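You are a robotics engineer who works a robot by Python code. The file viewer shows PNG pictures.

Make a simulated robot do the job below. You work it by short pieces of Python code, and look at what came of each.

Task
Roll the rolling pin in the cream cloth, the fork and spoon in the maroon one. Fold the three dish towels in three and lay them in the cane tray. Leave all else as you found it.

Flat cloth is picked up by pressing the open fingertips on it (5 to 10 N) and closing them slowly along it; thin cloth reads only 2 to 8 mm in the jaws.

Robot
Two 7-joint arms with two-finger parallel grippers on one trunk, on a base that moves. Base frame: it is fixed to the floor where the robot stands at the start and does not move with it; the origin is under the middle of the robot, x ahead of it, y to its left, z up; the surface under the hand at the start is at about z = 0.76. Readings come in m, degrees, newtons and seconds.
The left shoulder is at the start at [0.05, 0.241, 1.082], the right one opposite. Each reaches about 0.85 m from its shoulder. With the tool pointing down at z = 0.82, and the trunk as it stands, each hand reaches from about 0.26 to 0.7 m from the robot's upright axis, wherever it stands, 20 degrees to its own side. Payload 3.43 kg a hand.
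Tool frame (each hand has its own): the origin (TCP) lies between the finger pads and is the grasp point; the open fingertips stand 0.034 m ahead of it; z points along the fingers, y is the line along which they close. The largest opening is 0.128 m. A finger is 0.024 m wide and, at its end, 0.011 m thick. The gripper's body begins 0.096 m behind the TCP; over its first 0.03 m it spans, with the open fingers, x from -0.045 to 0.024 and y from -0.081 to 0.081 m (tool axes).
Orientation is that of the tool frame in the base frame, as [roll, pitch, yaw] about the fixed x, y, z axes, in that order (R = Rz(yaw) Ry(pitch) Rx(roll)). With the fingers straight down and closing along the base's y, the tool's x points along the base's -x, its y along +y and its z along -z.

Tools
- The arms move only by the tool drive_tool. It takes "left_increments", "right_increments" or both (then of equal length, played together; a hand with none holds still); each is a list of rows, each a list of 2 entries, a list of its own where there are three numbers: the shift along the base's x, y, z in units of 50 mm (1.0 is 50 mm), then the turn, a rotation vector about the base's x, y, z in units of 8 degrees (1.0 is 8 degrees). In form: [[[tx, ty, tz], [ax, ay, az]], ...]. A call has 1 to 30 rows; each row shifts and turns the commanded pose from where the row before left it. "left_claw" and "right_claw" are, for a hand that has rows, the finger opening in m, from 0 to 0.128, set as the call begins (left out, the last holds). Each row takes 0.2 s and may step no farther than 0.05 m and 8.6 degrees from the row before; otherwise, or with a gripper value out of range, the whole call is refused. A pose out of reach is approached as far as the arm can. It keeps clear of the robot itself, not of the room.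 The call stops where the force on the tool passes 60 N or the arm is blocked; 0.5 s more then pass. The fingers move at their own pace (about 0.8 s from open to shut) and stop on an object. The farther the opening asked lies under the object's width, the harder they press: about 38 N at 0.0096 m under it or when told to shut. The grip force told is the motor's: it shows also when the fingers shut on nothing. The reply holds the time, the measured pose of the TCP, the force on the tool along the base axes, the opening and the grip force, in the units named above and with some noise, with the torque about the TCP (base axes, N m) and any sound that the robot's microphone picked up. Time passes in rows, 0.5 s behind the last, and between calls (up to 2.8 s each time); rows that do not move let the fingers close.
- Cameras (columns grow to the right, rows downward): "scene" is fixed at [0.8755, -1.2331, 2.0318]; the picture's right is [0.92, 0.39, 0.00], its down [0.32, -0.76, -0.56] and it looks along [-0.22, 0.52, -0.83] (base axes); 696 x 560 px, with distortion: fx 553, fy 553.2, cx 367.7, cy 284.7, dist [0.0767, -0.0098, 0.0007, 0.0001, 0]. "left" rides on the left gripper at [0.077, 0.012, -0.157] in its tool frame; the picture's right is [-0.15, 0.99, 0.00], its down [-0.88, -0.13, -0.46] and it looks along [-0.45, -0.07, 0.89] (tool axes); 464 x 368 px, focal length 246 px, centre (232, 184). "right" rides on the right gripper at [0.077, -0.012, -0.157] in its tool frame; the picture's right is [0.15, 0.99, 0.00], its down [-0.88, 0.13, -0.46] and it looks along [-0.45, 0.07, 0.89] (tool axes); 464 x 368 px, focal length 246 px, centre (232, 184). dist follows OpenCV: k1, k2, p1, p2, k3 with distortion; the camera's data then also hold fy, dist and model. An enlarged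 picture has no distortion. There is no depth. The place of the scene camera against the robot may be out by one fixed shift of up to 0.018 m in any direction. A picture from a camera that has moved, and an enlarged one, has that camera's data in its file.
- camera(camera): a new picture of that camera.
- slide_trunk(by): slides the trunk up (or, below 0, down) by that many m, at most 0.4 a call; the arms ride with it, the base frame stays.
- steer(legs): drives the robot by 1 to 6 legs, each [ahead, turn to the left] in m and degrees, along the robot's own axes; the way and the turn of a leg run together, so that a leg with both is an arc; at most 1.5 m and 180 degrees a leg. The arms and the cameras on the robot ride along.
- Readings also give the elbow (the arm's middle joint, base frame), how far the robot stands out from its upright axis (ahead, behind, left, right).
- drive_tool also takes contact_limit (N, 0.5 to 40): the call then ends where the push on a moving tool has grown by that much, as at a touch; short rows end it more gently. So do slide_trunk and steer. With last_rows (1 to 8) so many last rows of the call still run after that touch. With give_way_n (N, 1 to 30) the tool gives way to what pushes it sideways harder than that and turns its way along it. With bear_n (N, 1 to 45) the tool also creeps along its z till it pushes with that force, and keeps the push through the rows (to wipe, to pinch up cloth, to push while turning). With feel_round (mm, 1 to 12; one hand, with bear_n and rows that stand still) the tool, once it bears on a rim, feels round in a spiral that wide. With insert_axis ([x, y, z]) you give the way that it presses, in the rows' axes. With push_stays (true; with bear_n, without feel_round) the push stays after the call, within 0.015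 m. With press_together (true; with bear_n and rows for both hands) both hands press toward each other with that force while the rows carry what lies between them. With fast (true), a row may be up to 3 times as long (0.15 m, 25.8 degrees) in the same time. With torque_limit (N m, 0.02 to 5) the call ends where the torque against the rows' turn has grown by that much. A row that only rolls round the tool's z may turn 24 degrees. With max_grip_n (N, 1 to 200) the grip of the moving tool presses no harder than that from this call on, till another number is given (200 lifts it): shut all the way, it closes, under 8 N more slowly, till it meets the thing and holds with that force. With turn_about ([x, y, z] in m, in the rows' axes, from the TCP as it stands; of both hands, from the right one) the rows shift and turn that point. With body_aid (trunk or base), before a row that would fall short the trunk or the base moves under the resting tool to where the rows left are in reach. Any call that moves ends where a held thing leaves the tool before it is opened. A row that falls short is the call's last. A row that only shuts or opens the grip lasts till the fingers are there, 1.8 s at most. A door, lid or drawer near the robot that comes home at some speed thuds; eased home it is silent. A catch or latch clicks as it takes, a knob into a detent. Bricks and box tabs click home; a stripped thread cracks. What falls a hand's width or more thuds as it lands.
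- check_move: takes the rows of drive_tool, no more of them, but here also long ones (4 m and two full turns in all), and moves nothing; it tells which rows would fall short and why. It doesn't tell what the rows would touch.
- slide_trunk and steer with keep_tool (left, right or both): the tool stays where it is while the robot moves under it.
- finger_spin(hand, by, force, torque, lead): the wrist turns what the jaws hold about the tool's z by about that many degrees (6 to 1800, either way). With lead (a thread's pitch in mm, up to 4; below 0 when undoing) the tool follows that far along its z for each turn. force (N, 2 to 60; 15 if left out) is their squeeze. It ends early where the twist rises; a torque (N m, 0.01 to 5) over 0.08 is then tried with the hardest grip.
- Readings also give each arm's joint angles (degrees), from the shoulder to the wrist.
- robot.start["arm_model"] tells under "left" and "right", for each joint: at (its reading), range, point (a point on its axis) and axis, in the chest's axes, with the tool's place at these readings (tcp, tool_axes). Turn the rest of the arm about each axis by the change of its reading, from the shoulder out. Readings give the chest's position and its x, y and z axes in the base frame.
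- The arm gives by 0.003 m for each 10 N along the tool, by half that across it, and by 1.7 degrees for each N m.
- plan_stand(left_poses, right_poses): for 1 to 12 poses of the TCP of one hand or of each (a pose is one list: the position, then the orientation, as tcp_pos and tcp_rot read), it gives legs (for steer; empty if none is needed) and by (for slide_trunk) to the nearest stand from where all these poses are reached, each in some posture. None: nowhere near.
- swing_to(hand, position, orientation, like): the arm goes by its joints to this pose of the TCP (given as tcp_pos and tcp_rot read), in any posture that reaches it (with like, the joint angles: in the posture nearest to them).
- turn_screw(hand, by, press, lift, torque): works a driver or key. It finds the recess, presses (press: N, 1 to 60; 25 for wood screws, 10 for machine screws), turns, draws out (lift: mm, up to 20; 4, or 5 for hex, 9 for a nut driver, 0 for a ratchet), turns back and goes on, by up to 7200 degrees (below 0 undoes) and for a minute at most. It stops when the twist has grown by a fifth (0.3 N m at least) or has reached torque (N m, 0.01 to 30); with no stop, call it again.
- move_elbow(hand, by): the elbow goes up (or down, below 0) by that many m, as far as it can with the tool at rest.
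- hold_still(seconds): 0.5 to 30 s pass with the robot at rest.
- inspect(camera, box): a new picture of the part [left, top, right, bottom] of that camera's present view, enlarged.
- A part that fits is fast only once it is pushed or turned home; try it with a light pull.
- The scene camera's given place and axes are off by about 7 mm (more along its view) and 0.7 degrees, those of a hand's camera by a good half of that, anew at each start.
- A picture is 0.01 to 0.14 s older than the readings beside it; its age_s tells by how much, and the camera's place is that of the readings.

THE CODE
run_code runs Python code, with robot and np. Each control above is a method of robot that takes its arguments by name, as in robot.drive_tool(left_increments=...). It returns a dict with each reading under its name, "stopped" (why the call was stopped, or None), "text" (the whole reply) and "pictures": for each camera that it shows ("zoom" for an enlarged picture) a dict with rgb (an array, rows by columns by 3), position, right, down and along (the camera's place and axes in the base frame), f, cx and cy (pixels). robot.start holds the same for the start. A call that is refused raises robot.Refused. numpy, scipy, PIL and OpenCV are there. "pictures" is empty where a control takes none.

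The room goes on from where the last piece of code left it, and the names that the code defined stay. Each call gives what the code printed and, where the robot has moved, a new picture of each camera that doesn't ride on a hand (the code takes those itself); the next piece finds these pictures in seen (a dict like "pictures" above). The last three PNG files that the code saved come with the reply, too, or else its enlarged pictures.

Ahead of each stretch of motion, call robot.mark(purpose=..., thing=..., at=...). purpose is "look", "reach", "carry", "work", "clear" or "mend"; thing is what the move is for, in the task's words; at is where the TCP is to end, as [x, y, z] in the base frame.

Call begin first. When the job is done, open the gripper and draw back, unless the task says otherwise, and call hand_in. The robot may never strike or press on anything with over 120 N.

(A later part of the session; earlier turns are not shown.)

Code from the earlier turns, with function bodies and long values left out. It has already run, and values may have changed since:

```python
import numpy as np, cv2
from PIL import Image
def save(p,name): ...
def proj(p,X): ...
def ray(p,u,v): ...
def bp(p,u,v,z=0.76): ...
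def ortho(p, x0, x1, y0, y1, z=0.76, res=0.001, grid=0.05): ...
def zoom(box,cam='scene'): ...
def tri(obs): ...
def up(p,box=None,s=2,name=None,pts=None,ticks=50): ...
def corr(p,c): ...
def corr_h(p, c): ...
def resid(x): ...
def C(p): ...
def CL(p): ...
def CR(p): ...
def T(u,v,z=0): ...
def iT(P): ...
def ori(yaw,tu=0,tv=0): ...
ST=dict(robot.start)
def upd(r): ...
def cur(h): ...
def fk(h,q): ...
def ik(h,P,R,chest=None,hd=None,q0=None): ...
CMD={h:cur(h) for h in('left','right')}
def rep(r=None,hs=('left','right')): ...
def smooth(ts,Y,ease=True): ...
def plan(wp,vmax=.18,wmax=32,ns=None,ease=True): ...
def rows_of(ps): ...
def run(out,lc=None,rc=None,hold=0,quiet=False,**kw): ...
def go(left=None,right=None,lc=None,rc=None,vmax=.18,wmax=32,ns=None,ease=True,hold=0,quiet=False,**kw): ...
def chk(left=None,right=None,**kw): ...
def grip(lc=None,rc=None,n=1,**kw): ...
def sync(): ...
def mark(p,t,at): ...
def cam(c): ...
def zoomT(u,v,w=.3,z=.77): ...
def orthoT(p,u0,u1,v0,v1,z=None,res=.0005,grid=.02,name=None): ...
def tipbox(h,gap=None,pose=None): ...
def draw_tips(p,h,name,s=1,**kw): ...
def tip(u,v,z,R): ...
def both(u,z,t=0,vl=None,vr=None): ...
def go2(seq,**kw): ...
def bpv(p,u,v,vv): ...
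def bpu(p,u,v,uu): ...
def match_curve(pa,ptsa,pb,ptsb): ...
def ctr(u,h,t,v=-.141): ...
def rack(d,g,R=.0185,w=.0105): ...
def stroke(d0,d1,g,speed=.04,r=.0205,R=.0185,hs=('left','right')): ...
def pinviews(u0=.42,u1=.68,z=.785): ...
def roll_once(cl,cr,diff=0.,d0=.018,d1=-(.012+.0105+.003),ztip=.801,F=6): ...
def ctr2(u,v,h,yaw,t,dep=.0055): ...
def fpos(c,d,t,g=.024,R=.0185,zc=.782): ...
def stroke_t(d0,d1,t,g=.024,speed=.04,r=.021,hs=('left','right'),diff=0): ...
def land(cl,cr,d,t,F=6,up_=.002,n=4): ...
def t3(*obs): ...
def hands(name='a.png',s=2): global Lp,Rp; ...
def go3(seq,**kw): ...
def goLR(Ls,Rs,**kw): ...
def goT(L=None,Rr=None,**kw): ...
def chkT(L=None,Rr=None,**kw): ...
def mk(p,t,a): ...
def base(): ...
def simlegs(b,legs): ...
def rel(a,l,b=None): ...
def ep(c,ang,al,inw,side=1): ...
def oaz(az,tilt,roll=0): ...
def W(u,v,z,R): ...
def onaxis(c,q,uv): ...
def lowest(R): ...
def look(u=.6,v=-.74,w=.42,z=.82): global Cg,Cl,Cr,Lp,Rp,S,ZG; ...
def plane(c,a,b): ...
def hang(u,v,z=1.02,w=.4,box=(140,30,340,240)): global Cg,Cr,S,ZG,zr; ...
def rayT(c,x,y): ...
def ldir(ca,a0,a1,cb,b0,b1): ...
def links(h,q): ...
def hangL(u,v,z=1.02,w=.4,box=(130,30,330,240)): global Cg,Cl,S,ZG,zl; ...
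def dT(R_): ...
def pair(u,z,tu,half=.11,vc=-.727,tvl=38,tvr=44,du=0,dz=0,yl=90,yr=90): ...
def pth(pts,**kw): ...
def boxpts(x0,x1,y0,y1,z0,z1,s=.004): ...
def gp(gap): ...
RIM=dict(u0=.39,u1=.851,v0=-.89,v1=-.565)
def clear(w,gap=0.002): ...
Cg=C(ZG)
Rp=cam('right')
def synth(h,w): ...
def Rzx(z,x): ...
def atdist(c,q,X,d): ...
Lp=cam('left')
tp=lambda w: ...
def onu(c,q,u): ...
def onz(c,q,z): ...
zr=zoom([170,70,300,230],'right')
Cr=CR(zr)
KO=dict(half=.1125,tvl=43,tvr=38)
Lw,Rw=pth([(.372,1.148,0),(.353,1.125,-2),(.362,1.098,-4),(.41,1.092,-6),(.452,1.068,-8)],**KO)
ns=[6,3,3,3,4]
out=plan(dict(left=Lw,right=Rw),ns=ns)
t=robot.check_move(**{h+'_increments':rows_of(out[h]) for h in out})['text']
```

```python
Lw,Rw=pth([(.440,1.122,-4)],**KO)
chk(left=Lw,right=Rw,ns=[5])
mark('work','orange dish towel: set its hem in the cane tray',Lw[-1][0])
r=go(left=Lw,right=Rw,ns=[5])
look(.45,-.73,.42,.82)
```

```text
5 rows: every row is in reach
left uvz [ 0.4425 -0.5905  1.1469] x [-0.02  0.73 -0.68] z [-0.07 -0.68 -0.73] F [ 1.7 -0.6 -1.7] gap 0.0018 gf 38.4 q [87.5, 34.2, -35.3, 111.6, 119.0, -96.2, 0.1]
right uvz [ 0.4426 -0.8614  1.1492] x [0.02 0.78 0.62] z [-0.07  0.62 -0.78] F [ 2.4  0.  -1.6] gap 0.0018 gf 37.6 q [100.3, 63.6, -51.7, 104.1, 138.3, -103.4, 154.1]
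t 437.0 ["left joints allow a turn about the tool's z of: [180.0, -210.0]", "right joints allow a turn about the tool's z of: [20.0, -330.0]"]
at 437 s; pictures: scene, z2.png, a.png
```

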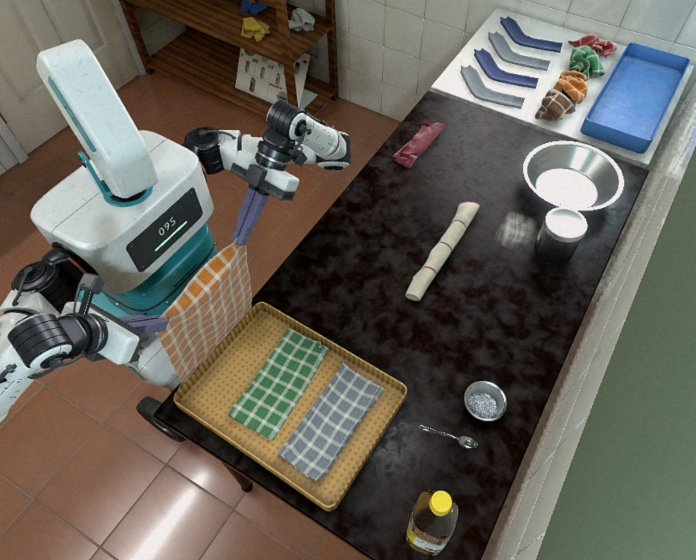

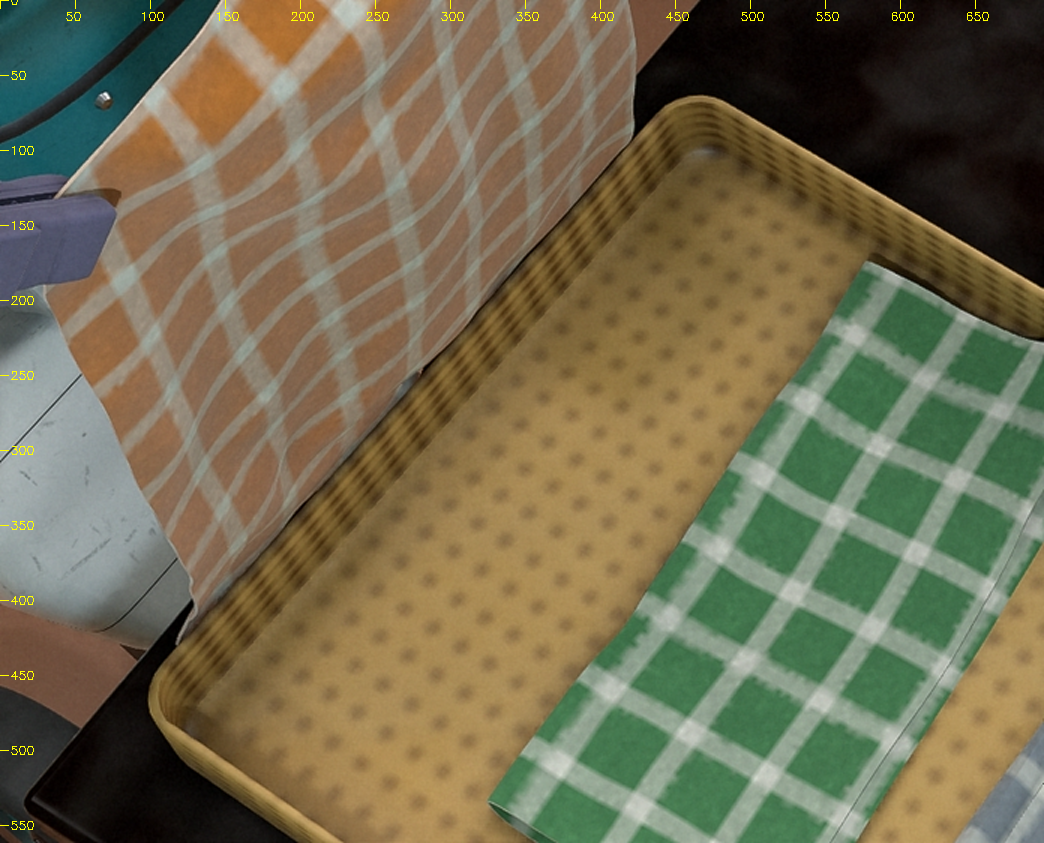

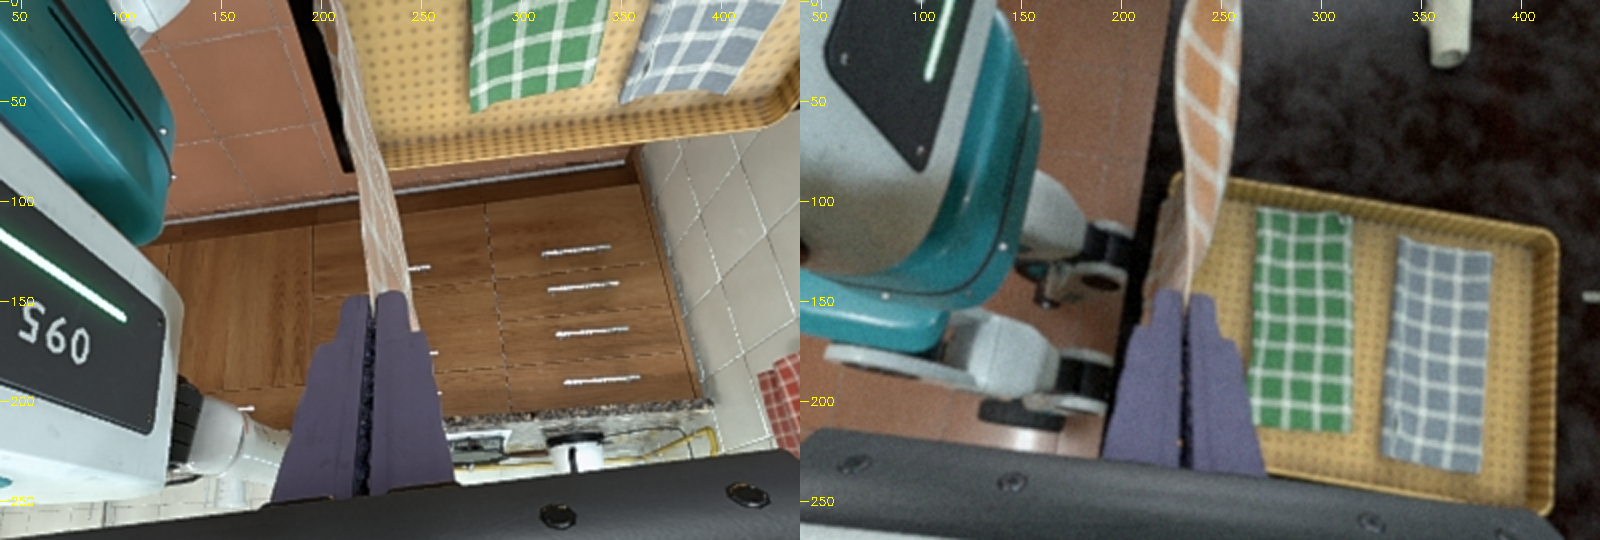

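```python
c0=np.array(ST['chest position']); print(iT(c0))
A_=np.array(ST['chest axes']).T; hd=np.degrees(np.arctan2(A_[1,0],A_[0,0])); print(A_.round(3),hd)
for dz in (0,.08,.13):
    for u,z,tu,tv in [(.53,1.11,15,40),(.40,.985,5,40),(.56,.86,15,40),(.445,.788,25,32),(.445,.788,33,32),(.41,.79,10,20)]:
        l,r_=pair(u,z,tu,half=.1125,tvl=tv,tvr=tv)
        a=ik('left',*l,chest=c0+[0,0,dz],hd=hd,q0=[70,50,-60,110,100,-60,-20]); b=ik('right',*r_,chest=c0+[0,0,dz],hd=hd,q0=[70,70,-60,110,110,-70,130])
        print(dz,u,z,tu,a[0],a[1],b[0],b[1],clear(l),clear(r_))
```

```text
[ 0.1158 -0.6441  1.0809]
[[ 0.99   0.142 -0.   ]
 [-0.142  0.99  -0.   ]
 [ 0.     0.     1.   ]] -8.157651516297062
0 0.53 1.11 15 [ 99.  42. -54. 111. 108. -83. -12.] 0.0 [ 95.  65. -50. 106. 122. -91. 143.] 0.0 (np.float64(0.3), np.float64(1.1)) (np.float64(0.3), np.float64(1.1))
0 0.4 0.985 5 [ 91.  56. -61. 141. 109. -68.  -0.] 0.6 [ 79.  93. -53. 135. 134. -76. 135.] 0.0 (np.float64(0.174), np.float64(0.976)) (np.float64(0.174), np.float64(0.976))
0 0.56 0.86 15 [ 66.  51. -67. 122.  81. -59. -22.] 0.0 [ 62.  76. -63. 116. 109. -57. 122.] 0.0 (np.float64(0.059), np.float64(0.85)) (np.float64(0.06), np.float64(0.85))
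0 0.445 0.788 25 [ 118.   26. -144.  141.   14.  -36.   66.] 30.7 [-10. 103. -21. 141.  76. -19. 140.] 17.4 (np.float64(0.013), np.float64(0.777)) (np.float64(0.014), np.float64(0.777))
0 0.445 0.788 33 [ 110.   22. -144.  141.    3.  -51.   71.] 48.6 [  7. 100. -46. 141.  49. -12. 155.] 29.3 (np.float64(0.01), np.float64(0.776)) (np.float64(0.01), np.float64(0.776))
0 0.41 0.79 10 [ 101.   35. -111.  141.   68.  -58.   23.] 5.5 [   7.   39.   -1.  141.   69. -112.  137.] 20.1 (np.float64(0.0), np.float64(0.784)) (np.float64(0.0), np.float64(0.784))
0.08 0.53 1.11 15 [ 88.  47. -57. 121. 101. -75. -13.] 0.0 [ 82.  73. -51. 116. 120. -80. 137.] 0.0 (np.float64(0.3), np.float64(1.1)) (np.float64(0.3), np.float64(1.1))
0.08 0.4 0.985 5 [ 133.   52. -128.  141.  116.  -31.  -19.] 15.8 [ 71.  98. -65. 139. 125. -63. 125.] 0.0 (np.float64(0.174), np.float64(0.976)) (np.float64(0.174), np.float64(0.976))
0.08 0.56 0.86 15 [ 57.  50. -72. 119.  72. -50. -26.] 0.0 [ 54.  74. -68. 113. 105. -48. 115.] 0.0 (np.float64(0.059), np.float64(0.85)) (np.float64(0.06), np.float64(0.85))
0.08 0.445 0.788 25 [ 31.  50. -75. 139.  20. -61.  -3.] 0.0 [ 39.  87. -83. 138.  43. -24. 156.] 0.0 (np.float64(0.013), np.float64(0.777)) (np.float64(0.014), np.float64(0.777))
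0.08 0.445 0.788 33 [ 22.  49. -75. 141.   2. -61.  -0.] 0.0 [-36.  83. -14. 139.  18. -22. 169.] 0.0 (np.float64(0.01), np.float64(0.776)) (np.float64(0.01), np.float64(0.776))
0.08 0.41 0.79 10 [ 53.  39. -84. 137.  45. -79.   5.] 0.0 [ 18.  75. -46. 141.  61. -62. 150.] 2.1 (np.float64(0.0), np.float64(0.784)) (np.float64(0.0), np.float64(0.784))
0.13 0.53 1.11 15 [ 81.  50. -59. 125.  95. -70. -14.] 0.0 [ 75.  77. -54. 120. 117. -72. 133.] 0.0 (np.float64(0.3), np.float64(1.1)) (np.float64(0.3), np.float64(1.1))
0.13 0.4 0.985 5 [ 120.   52. -128.  141.   97.  -28.  -11.] 16.8 [ 65.  98. -71. 139. 119. -55. 120.] 0.0 (np.float64(0.174), np.float64(0.976)) (np.float64(0.174), np.float64(0.976))
0.13 0.56 0.86 15 [ 52.  49. -74. 114.  68. -45. -29.] 0.0 [ 48.  71. -70. 109. 103. -42. 110.] 0.0 (np.float64(0.059), np.float64(0.85)) (np.float64(0.06), np.float64(0.85))
0.13 0.445 0.788 25 [ 23.  48. -74. 132.  14. -54.  -6.] 0.0 [ 20.  81. -70. 130.  35. -21. 158.] 0.0 (np.float64(0.013), np.float64(0.777)) (np.float64(0.014), np.float64(0.777))
0.13 0.445 0.788 33 [ 14.  47. -73. 132.  -3. -53.  -3.] 0.0 [-37.  58.  -9. 131.  43. -29. 125.] 0.0 (np.float64(0.01), np.float64(0.776)) (np.float64(0.01), np.float64(0.776))
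0.13 0.41 0.79 10 [ 45.  40. -86. 132.  38. -73.   1.] 0.0 [ 39.  75. -78. 136.  53. -51. 155.] 0.0 (np.float64(0.0), np.float64(0.784)) (np.float64(0.0), np.float64(0.784))
at 437 s; pictures: none, as the robot has not moved
```

```python
KO=dict(half=.1135,tvl=43,tvr=38)
Lw,Rw=pth([(.445,1.152,0),(.515,1.148,10)],**KO)
chk(left=Lw,right=Rw,ns=[3,5])
mark('carry','orange dish towel',Lw[-1][0])
r=go(left=Lw,right=Rw,ns=[3,5],quiet=True)
r=robot.steer(legs=[[-.10,0]],keep_tool='both'); upd(r); print(r['stopped']); rep(); print(base())
```

```text
8 rows: every row is in reach
None
left uvz [ 0.5104 -0.5894  1.1723] x [ 0.07  0.73 -0.68] z [ 0.16 -0.68 -0.72] F [-0.  -0.5 -0.7] gap 0.0018 gf 37.9 q [93.2, 26.3, -41.0, 83.3, 100.2, -97.9, -26.0]
right uvz [ 0.5105 -0.8615  1.1747] x [-0.06  0.79  0.61] z [ 0.16  0.61 -0.77] F [-0.5  1.6 -0.9] gap 0.0018 gf 38.5 q [103.1, 46.0, -54.7, 75.4, 115.1, -103.5, 135.2]
[ 0.0119 -0.6427 -0.5   ]
at 442 s; pictures: scene
```

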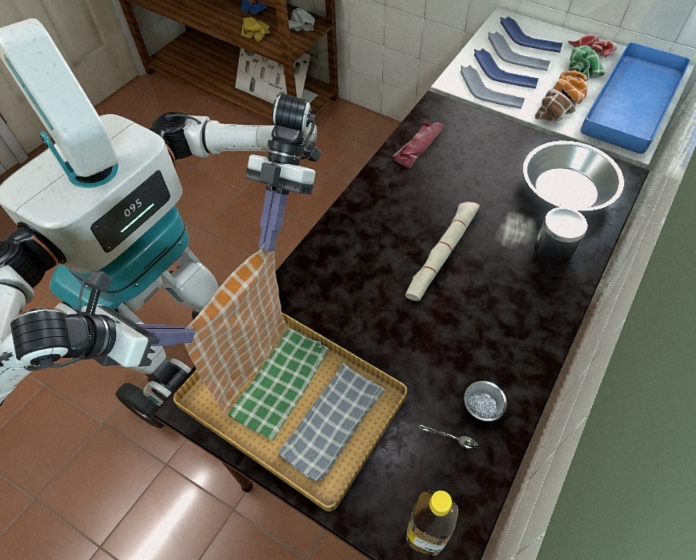

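```python
print([ (iT(cur(h)[0]-CMD[h][0])).round(4) for h in CMD])
S=cam('scene'); ZG=zoomT(.52,-.73,.36,.86); up(ZG,None,1.5,'z2.png'); Cg=C(ZG)
zr=zoom([150,60,290,220],'right'); Cr=CR(zr); up(zr,None,2.2,'z1.png')
zl=zoom([130,0,290,160],'left'); Cl=CL(zl); up(zl,None,2.2,'a.png')
```

```text
[array([ 0.0007,  0.001 , -0.0001]), array([ 0.001 , -0.0001,  0.0004])]
at 444 s; pictures: z2.png, z1.png, a.png
```

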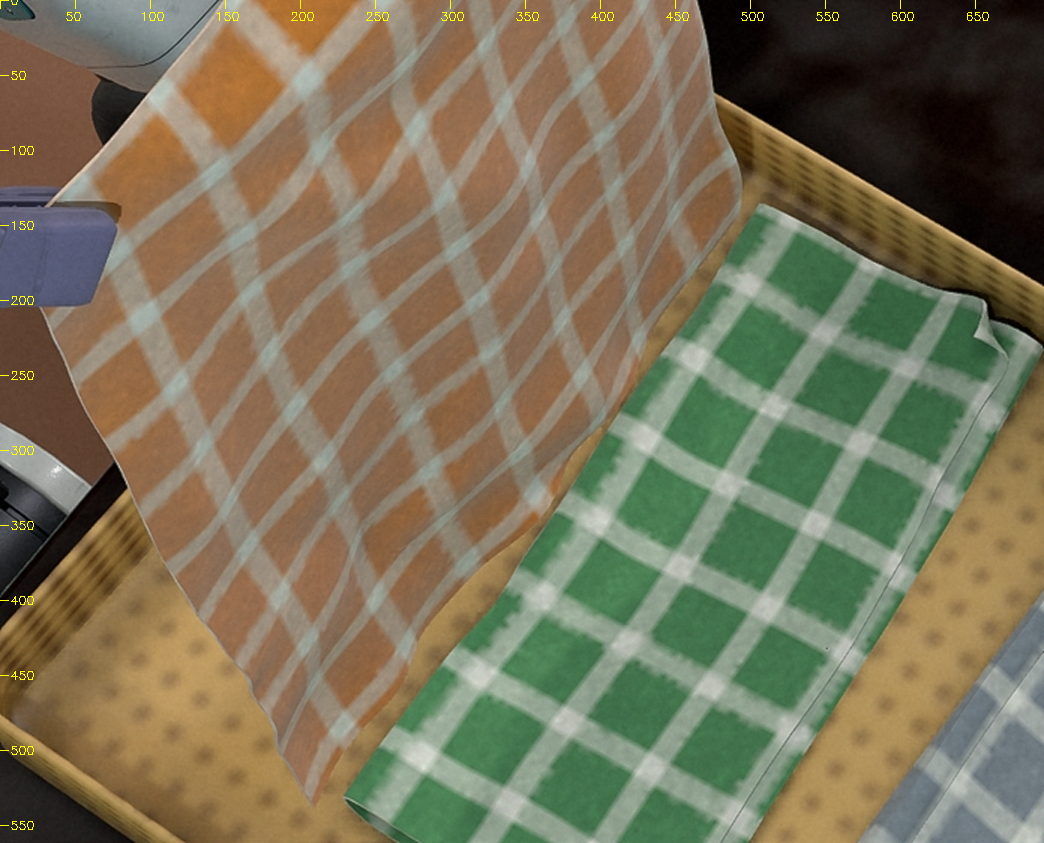

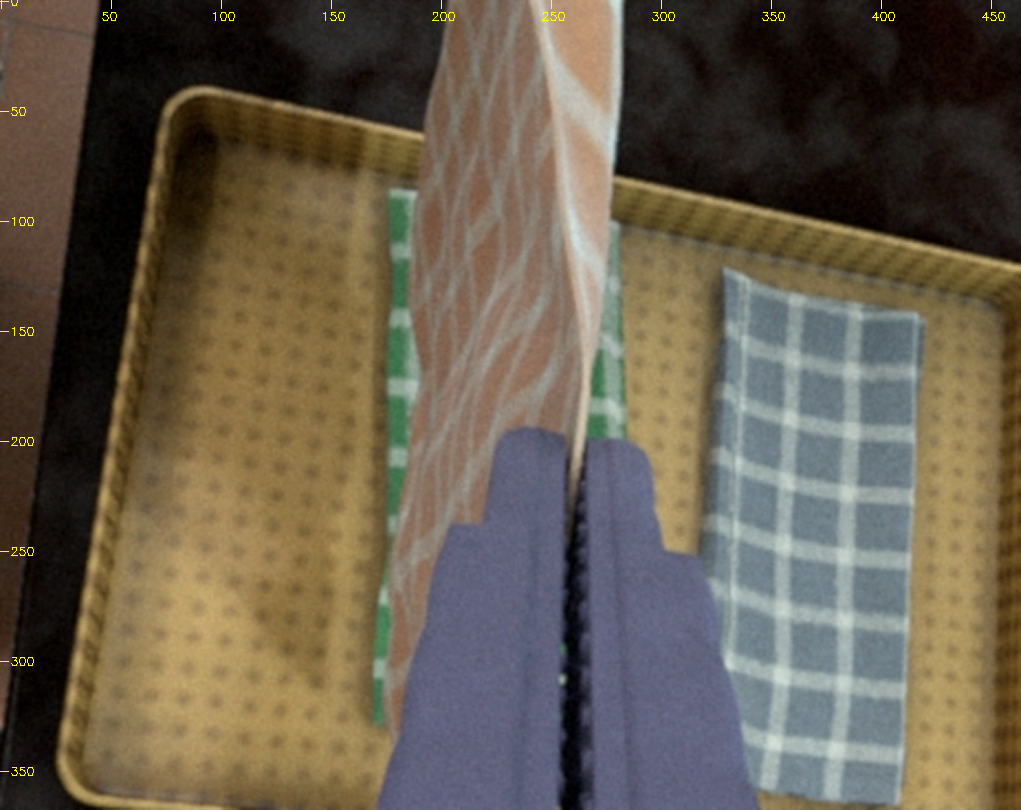

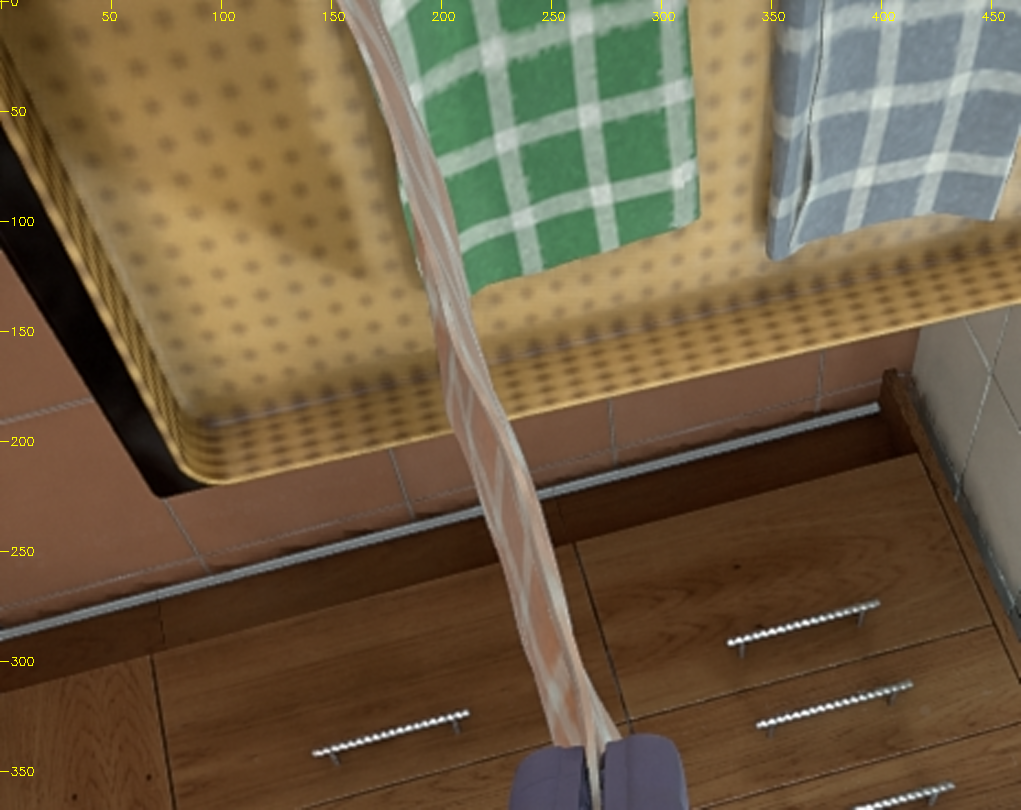

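```python
print(onz(Cr,(176,86),.77),onz(Cg,(506,136),.77),onz(Cr,(168,328),.77),onz(Cg,(229,533),.77))
for q in [(210,537),(235,492),(268,455),(300,397),(363,345),(400,290),(428,235),(465,180),(495,135)]: print(q,onz(Cg,q,.818))
match_curve(Cg,[(235,492),(268,455),(300,397),(363,345),(400,290),(428,235),(465,180),(495,135)],Cr,[(176,330),(177,270),(183,225),(189,180),(186,120),(192,60),(200,20)])
```

```text
[ 0.506 -0.582  0.77 ] [ 0.499 -0.582  0.77 ] [ 0.521 -0.844  0.77 ] [ 0.515 -0.846  0.77 ]
(210, 537) [ 0.528 -0.862  0.818]
(235, 492) [ 0.524 -0.837  0.818]
(268, 455) [ 0.525 -0.814  0.818]
(300, 397) [ 0.519 -0.78   0.818]
(363, 345) [ 0.529 -0.741  0.818]
(400, 290) [ 0.526 -0.706  0.818]
(428, 235) [ 0.519 -0.672  0.818]
(465, 180) [ 0.516 -0.636  0.818]
(495, 135) [ 0.514 -0.605  0.818]
(235, 492) [ 0.5233 -0.837   0.817 ] 0.0002
(268, 455) [ 0.5223 -0.8117  0.8108] 0.0001
(300, 397) [ 0.5205 -0.7813  0.8206] 0.0001
(363, 345) [ 0.5237 -0.737   0.8056] 0.0001
(400, 290) [ 0.5245 -0.7045  0.8139] 0.0001
(428, 235) [ 0.52   -0.6731  0.8194] 0.0002
(465, 180) [ 0.5162 -0.6354  0.8179] 0.0001
(495, 135) [ 0.5161 -0.6069  0.8234] 0.0001
at 444 s; pictures: none, as the robot has not moved
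```

```python
ZG=zoomT(.515,-.73,.34,1.15); Cg=C(ZG)
pts=[]
for h in CMD:
    P,R=cur(h)
    for x in (-.012,.012):
        for y in (-.012,.012): pts.append(proj(Cg,P+R.apply([x,y,.034])))
up(ZG,None,1.6,'z2.png',pts=pts);
Rp=cam('right'); Lp=cam('left')
print(onz(Cl,(318,99),.77),onz(Cl,(214,133),.77),onz(Cl,(351,117),.77),onz(Cr,(329,121),.77),onz(Cr,(419,142),.767))
```

```text
[ 0.642 -0.839  0.77 ] [ 0.536 -0.848  0.77 ] [ 0.678 -0.869  0.77 ] [ 0.683 -0.59   0.77 ] [ 0.8   -0.594  0.767]
at 444 s; pictures: z2.png
```

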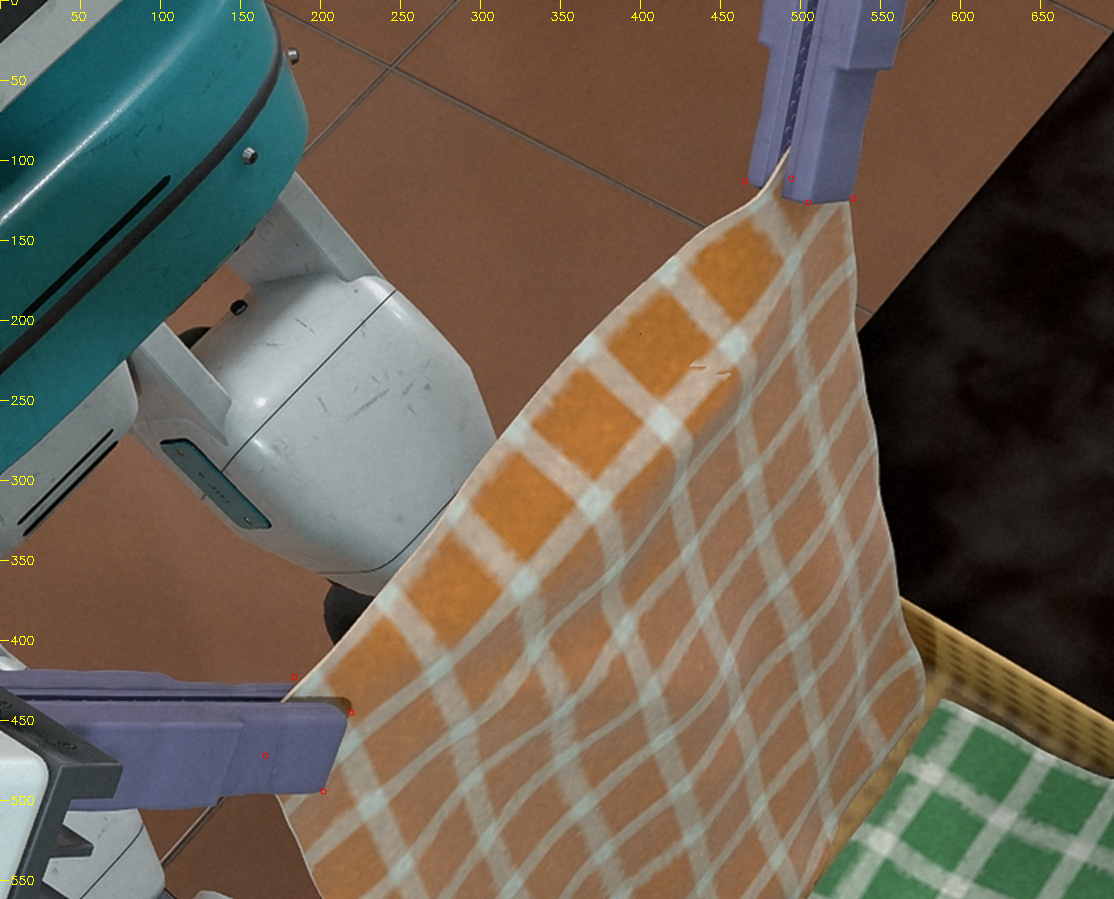

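```python
Lw,Rw=pth([(.523,1.122,14),(.521,1.104,14),(.496,1.081,12),(.455,1.043,9),(.411,1.0,6)],**KO)
ns=[2,2,3,4,5]
out=plan(dict(left=Lw,right=Rw),ns=ns); t=robot.check_move(**{h+'_increments':rows_of(out[h]) for h in out})['text']; print(t)
assert 'every row' in t
mark('work','orange dish towel: lay the first third in the cane tray',Lw[-1][0])
r=go(left=Lw,right=Rw,ns=ns)
```

```text
every row is in reach
left uvz [ 0.4087 -0.5895  1.0243] x [ 0.04  0.73 -0.68] z [ 0.09 -0.68 -0.73] F [ 1.2 -0.2 -0.5] gap 0.0018 gf 37.5 q [68.2, 40.5, -39.1, 120.1, 99.1, -86.2, -14.9]
right uvz [ 0.4087 -0.8611  1.0274] x [-0.03  0.79  0.61] z [ 0.09  0.61 -0.78] F [1.1 1.4 1.5] gap 0.0018 gf 37.8 q [79.7, 70.8, -51.9, 113.5, 121.4, -85.7, 137.8]
t 447.4 ["left joints allow a turn about the tool's z of: [150.0, -190.0]", "right joints allow a turn about the tool's z of: [30.0, -320.0]"]
at 447 s; pictures: scene
```

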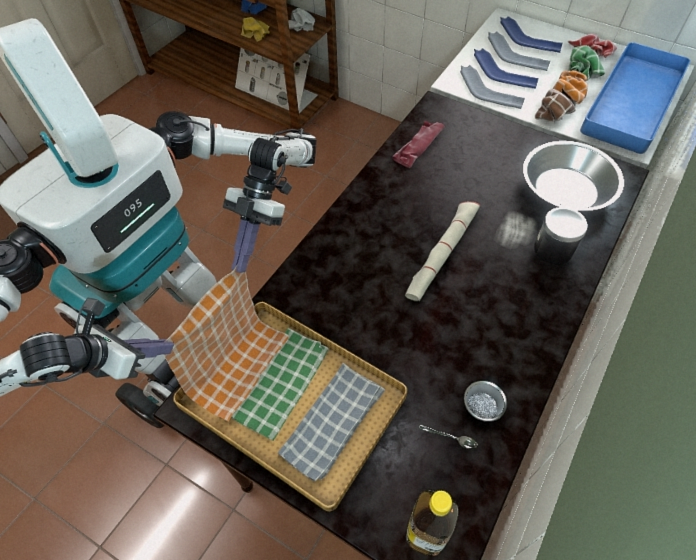

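```python
look(.48,-.73,.42,.80)
orthoT(Cg,.36,.64,-.90,-.55,.768,.0004,name='o.png');
```

```text
at 448 s; pictures: z2.png, a.png, o.png
```

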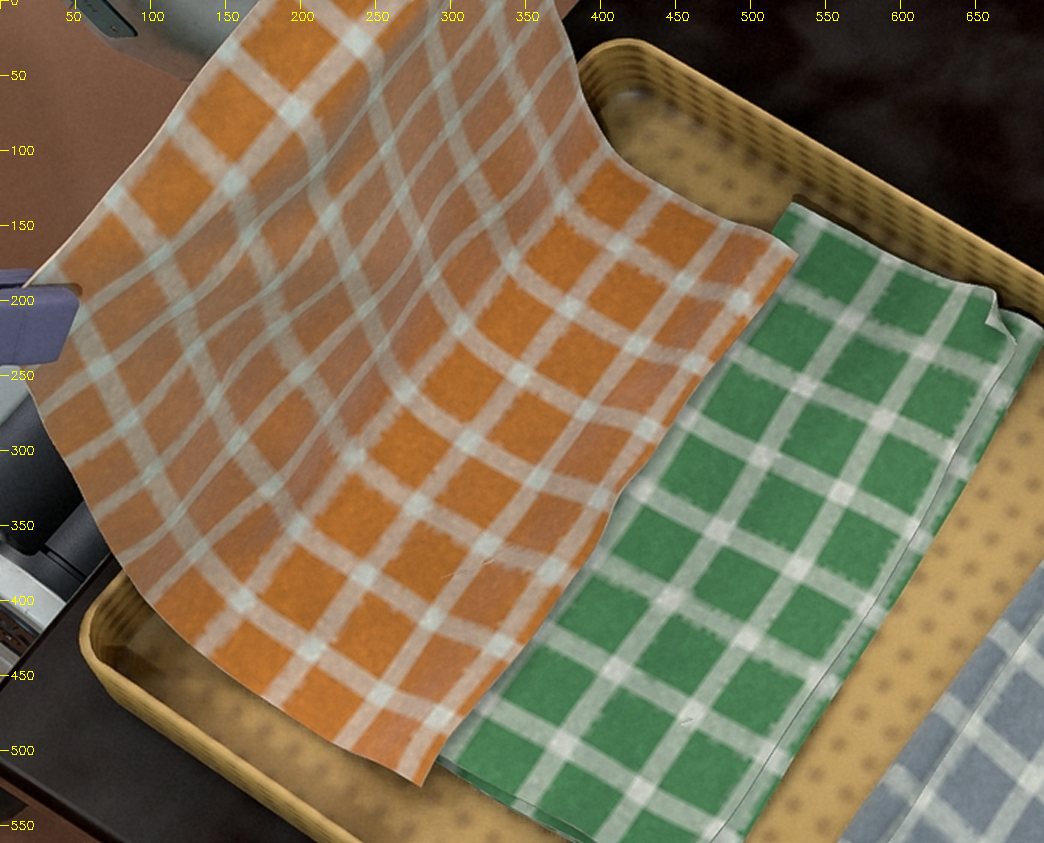

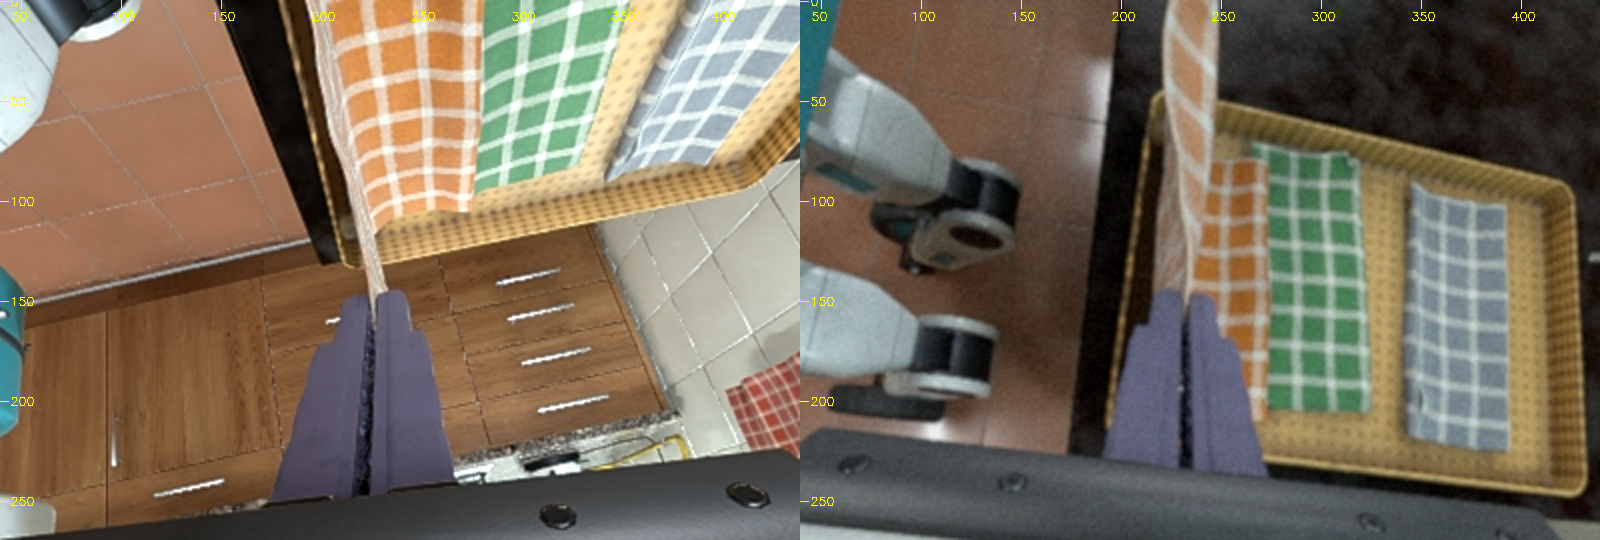

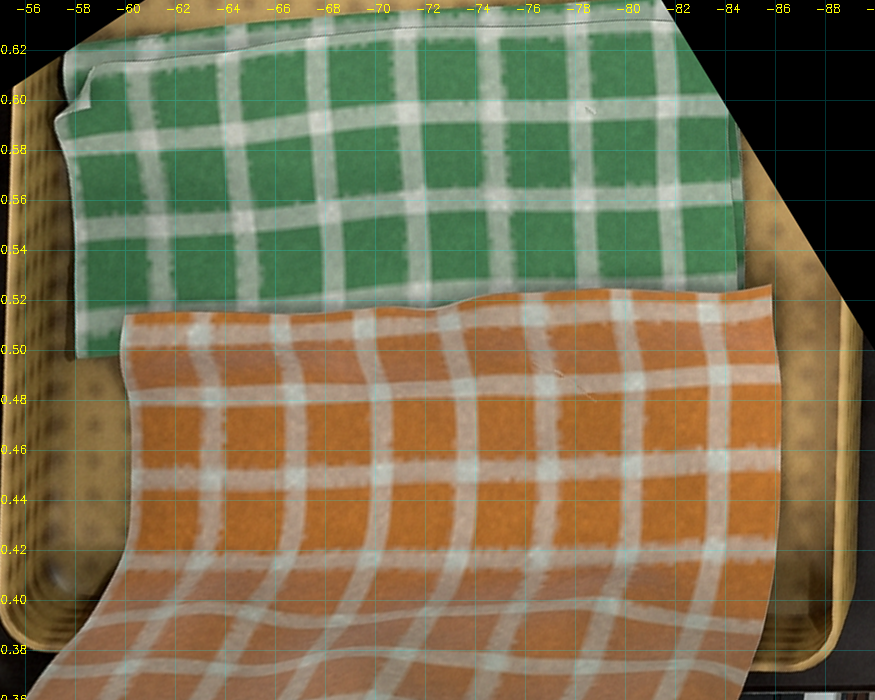

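```python
Lw,Rw=pth([(.434,.980,6),(.492,.930,8),(.561,.873,14)],du=-.007,**KO)
ns=[3,4,6]
out=plan(dict(left=Lw,right=Rw),ns=ns); t=robot.check_move(**{h+'_increments':rows_of(out[h]) for h in out})['text']; print(t)
assert 'every row' in t
mark('work','orange dish towel: fold the middle third',Lw[-1][0])
r=go(left=Lw,right=Rw,ns=ns)
look(.48,-.73,.42,.80)
orthoT(Cg,.36,.64,-.90,-.55,.772,.0004,name='o.png');
```

```text
every row is in reach
left uvz [ 0.5503 -0.5896  0.8964] x [ 0.09  0.74 -0.67] z [ 0.22 -0.67 -0.71] F [-0.2 -1.6 -0.3] gap 0.0018 gf 38.2 q [57.4, 35.1, -47.3, 97.7, 82.6, -72.2, -41.5]
right uvz [ 0.5571 -0.8613  0.8992] x [-0.08  0.79  0.61] z [ 0.23  0.61 -0.76] F [-1.9  0.9 -1.4] gap 0.0018 gf 38.0 q [68.7, 56.6, -60.5, 91.2, 104.7, -70.2, 117.9]
t 451.2 ["left joints allow a turn about the tool's z of: [130.0, -240.0]", "right joints allow a turn about the tool's z of: [50.0, -290.0]"]
at 451 s; pictures: scene, z2.png, a.png, o.png
```

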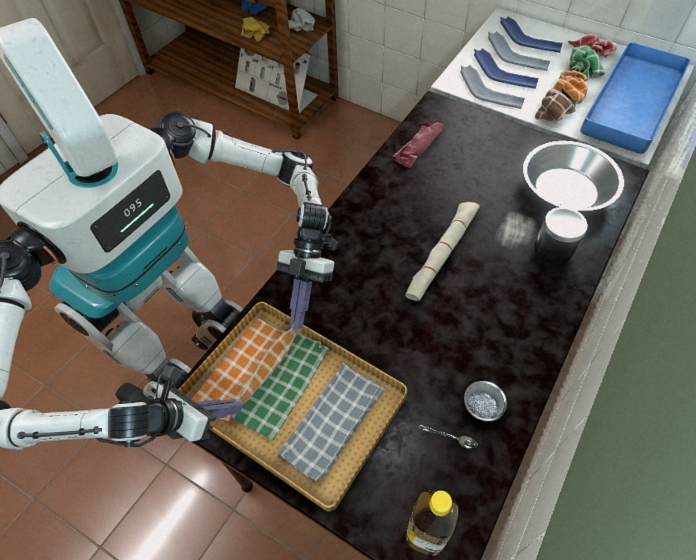

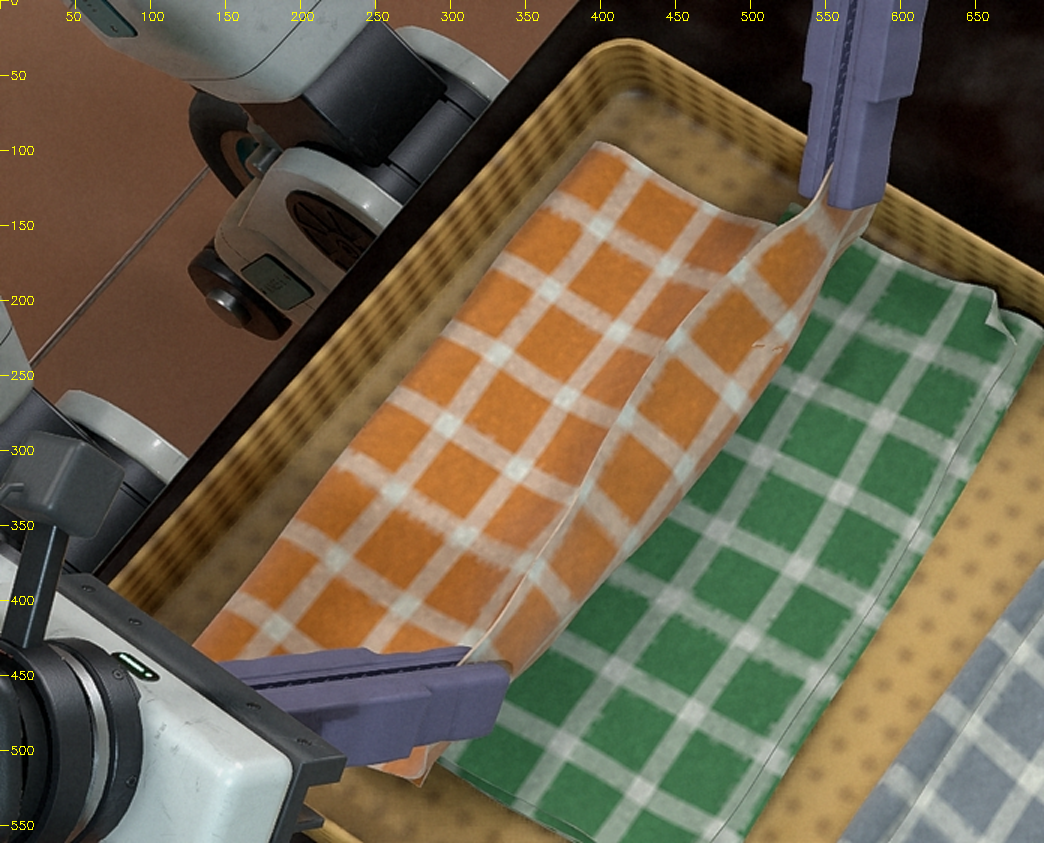

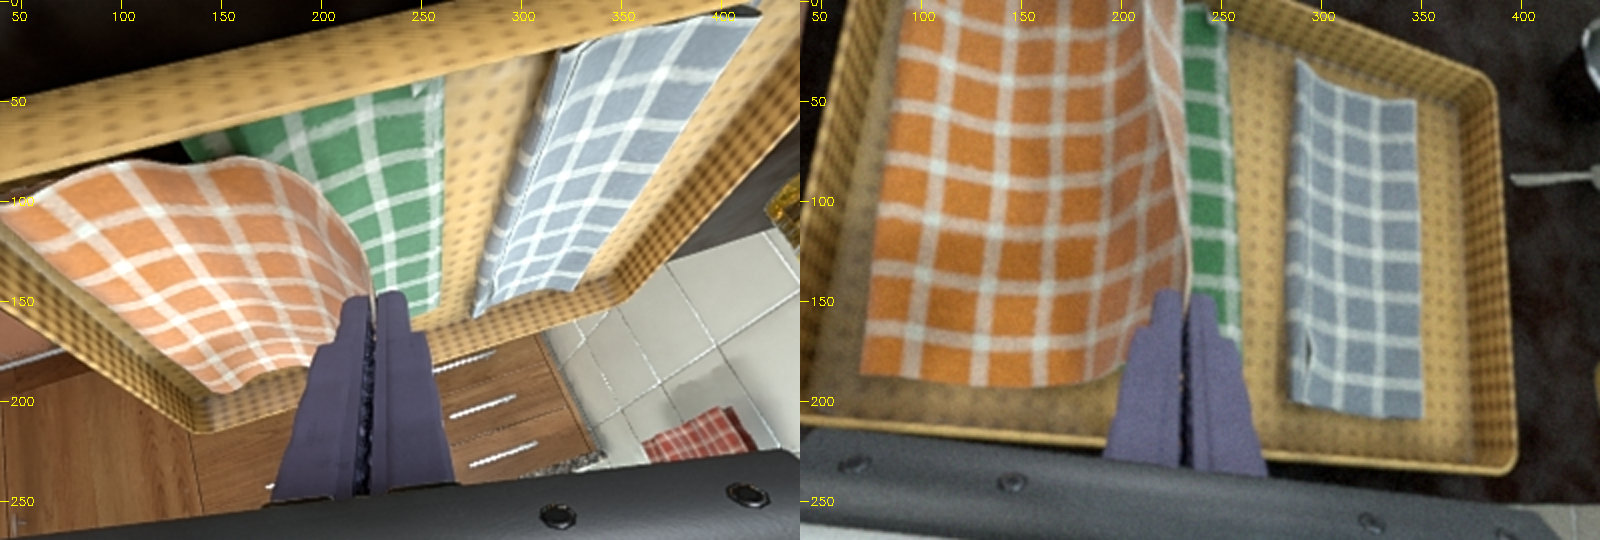

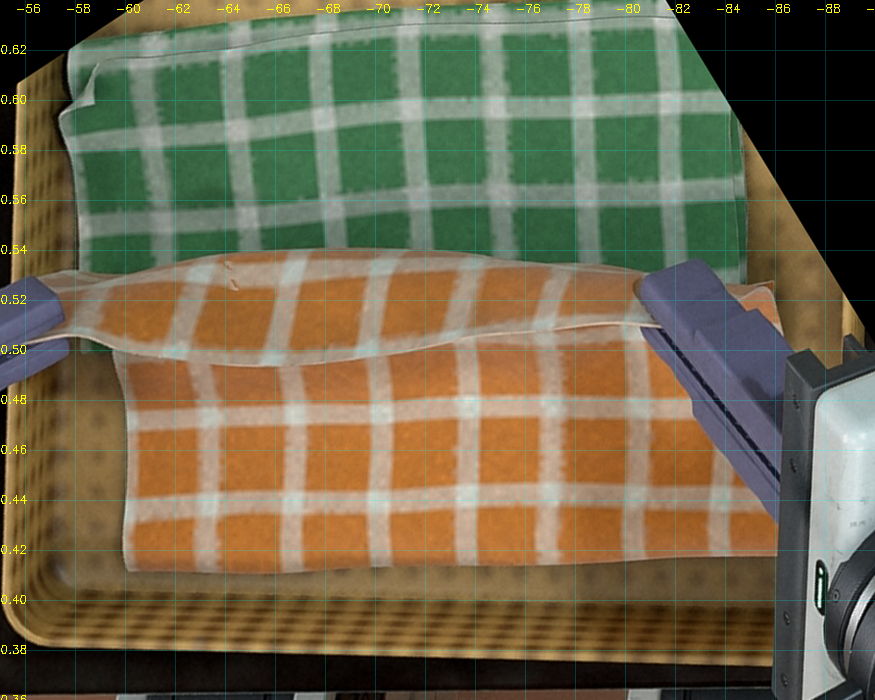

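```python
RIM['u0']=.396
Lw,Rw=pth([(.545,.857,19,dict(tvl=41,tvr=37)),(.503,.827,27,dict(tvl=38,tvr=35)),(.449,.797,34,dict(tvl=35,tvr=33))],du=-.006,half=.1135)
print([clear(w) for w in Lw+Rw])
ns=[2,4,6]
out=plan(dict(left=Lw,right=Rw),ns=ns); t=robot.check_move(**{h+'_increments':rows_of(out[h]) for h in out})['text']; print(t)
assert 'every row' in t and min(clear(w)[0] for w in Lw+Rw)>.008
mark('work','orange dish towel: fold the last third',Lw[-1][0])
r=go(left=Lw,right=Rw,ns=ns)
look(.48,-.73,.42,.80)
orthoT(Cg,.36,.64,-.90,-.55,.778,.0004,name='o.png');
```

```text
[(np.float64(0.056), np.float64(0.846)), (np.float64(0.035), np.float64(0.815)), (np.float64(0.01), np.float64(0.784)), (np.float64(0.057), np.float64(0.846)), (np.float64(0.036), np.float64(0.815)), (np.float64(0.015), np.float64(0.785))]
every row is in reach
left uvz [ 0.4287 -0.5942  0.819 ] x [ 0.18  0.82 -0.54] z [ 0.52 -0.54 -0.66] F [0.6 0.3 0.8] gap 0.0018 gf 38.5 q [33.7, 45.7, -55.4, 135.6, 33.7, -63.4, -15.0]
right uvz [ 0.4348 -0.8583  0.8208] x [-0.16  0.84  0.51] z [ 0.52  0.52 -0.68] F [ 0.1 -0.5 -0.1] gap 0.0018 gf 37.7 q [45.4, 83.1, -66.4, 132.5, 64.8, -31.3, 144.1]
t 454.1 ["left joints allow a turn about the tool's z of: [240.0, -180.0]", "right joints allow a turn about the tool's z of: [30.0, -320.0]"]
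at 454 s; pictures: scene, z2.png, a.png, o.png
```

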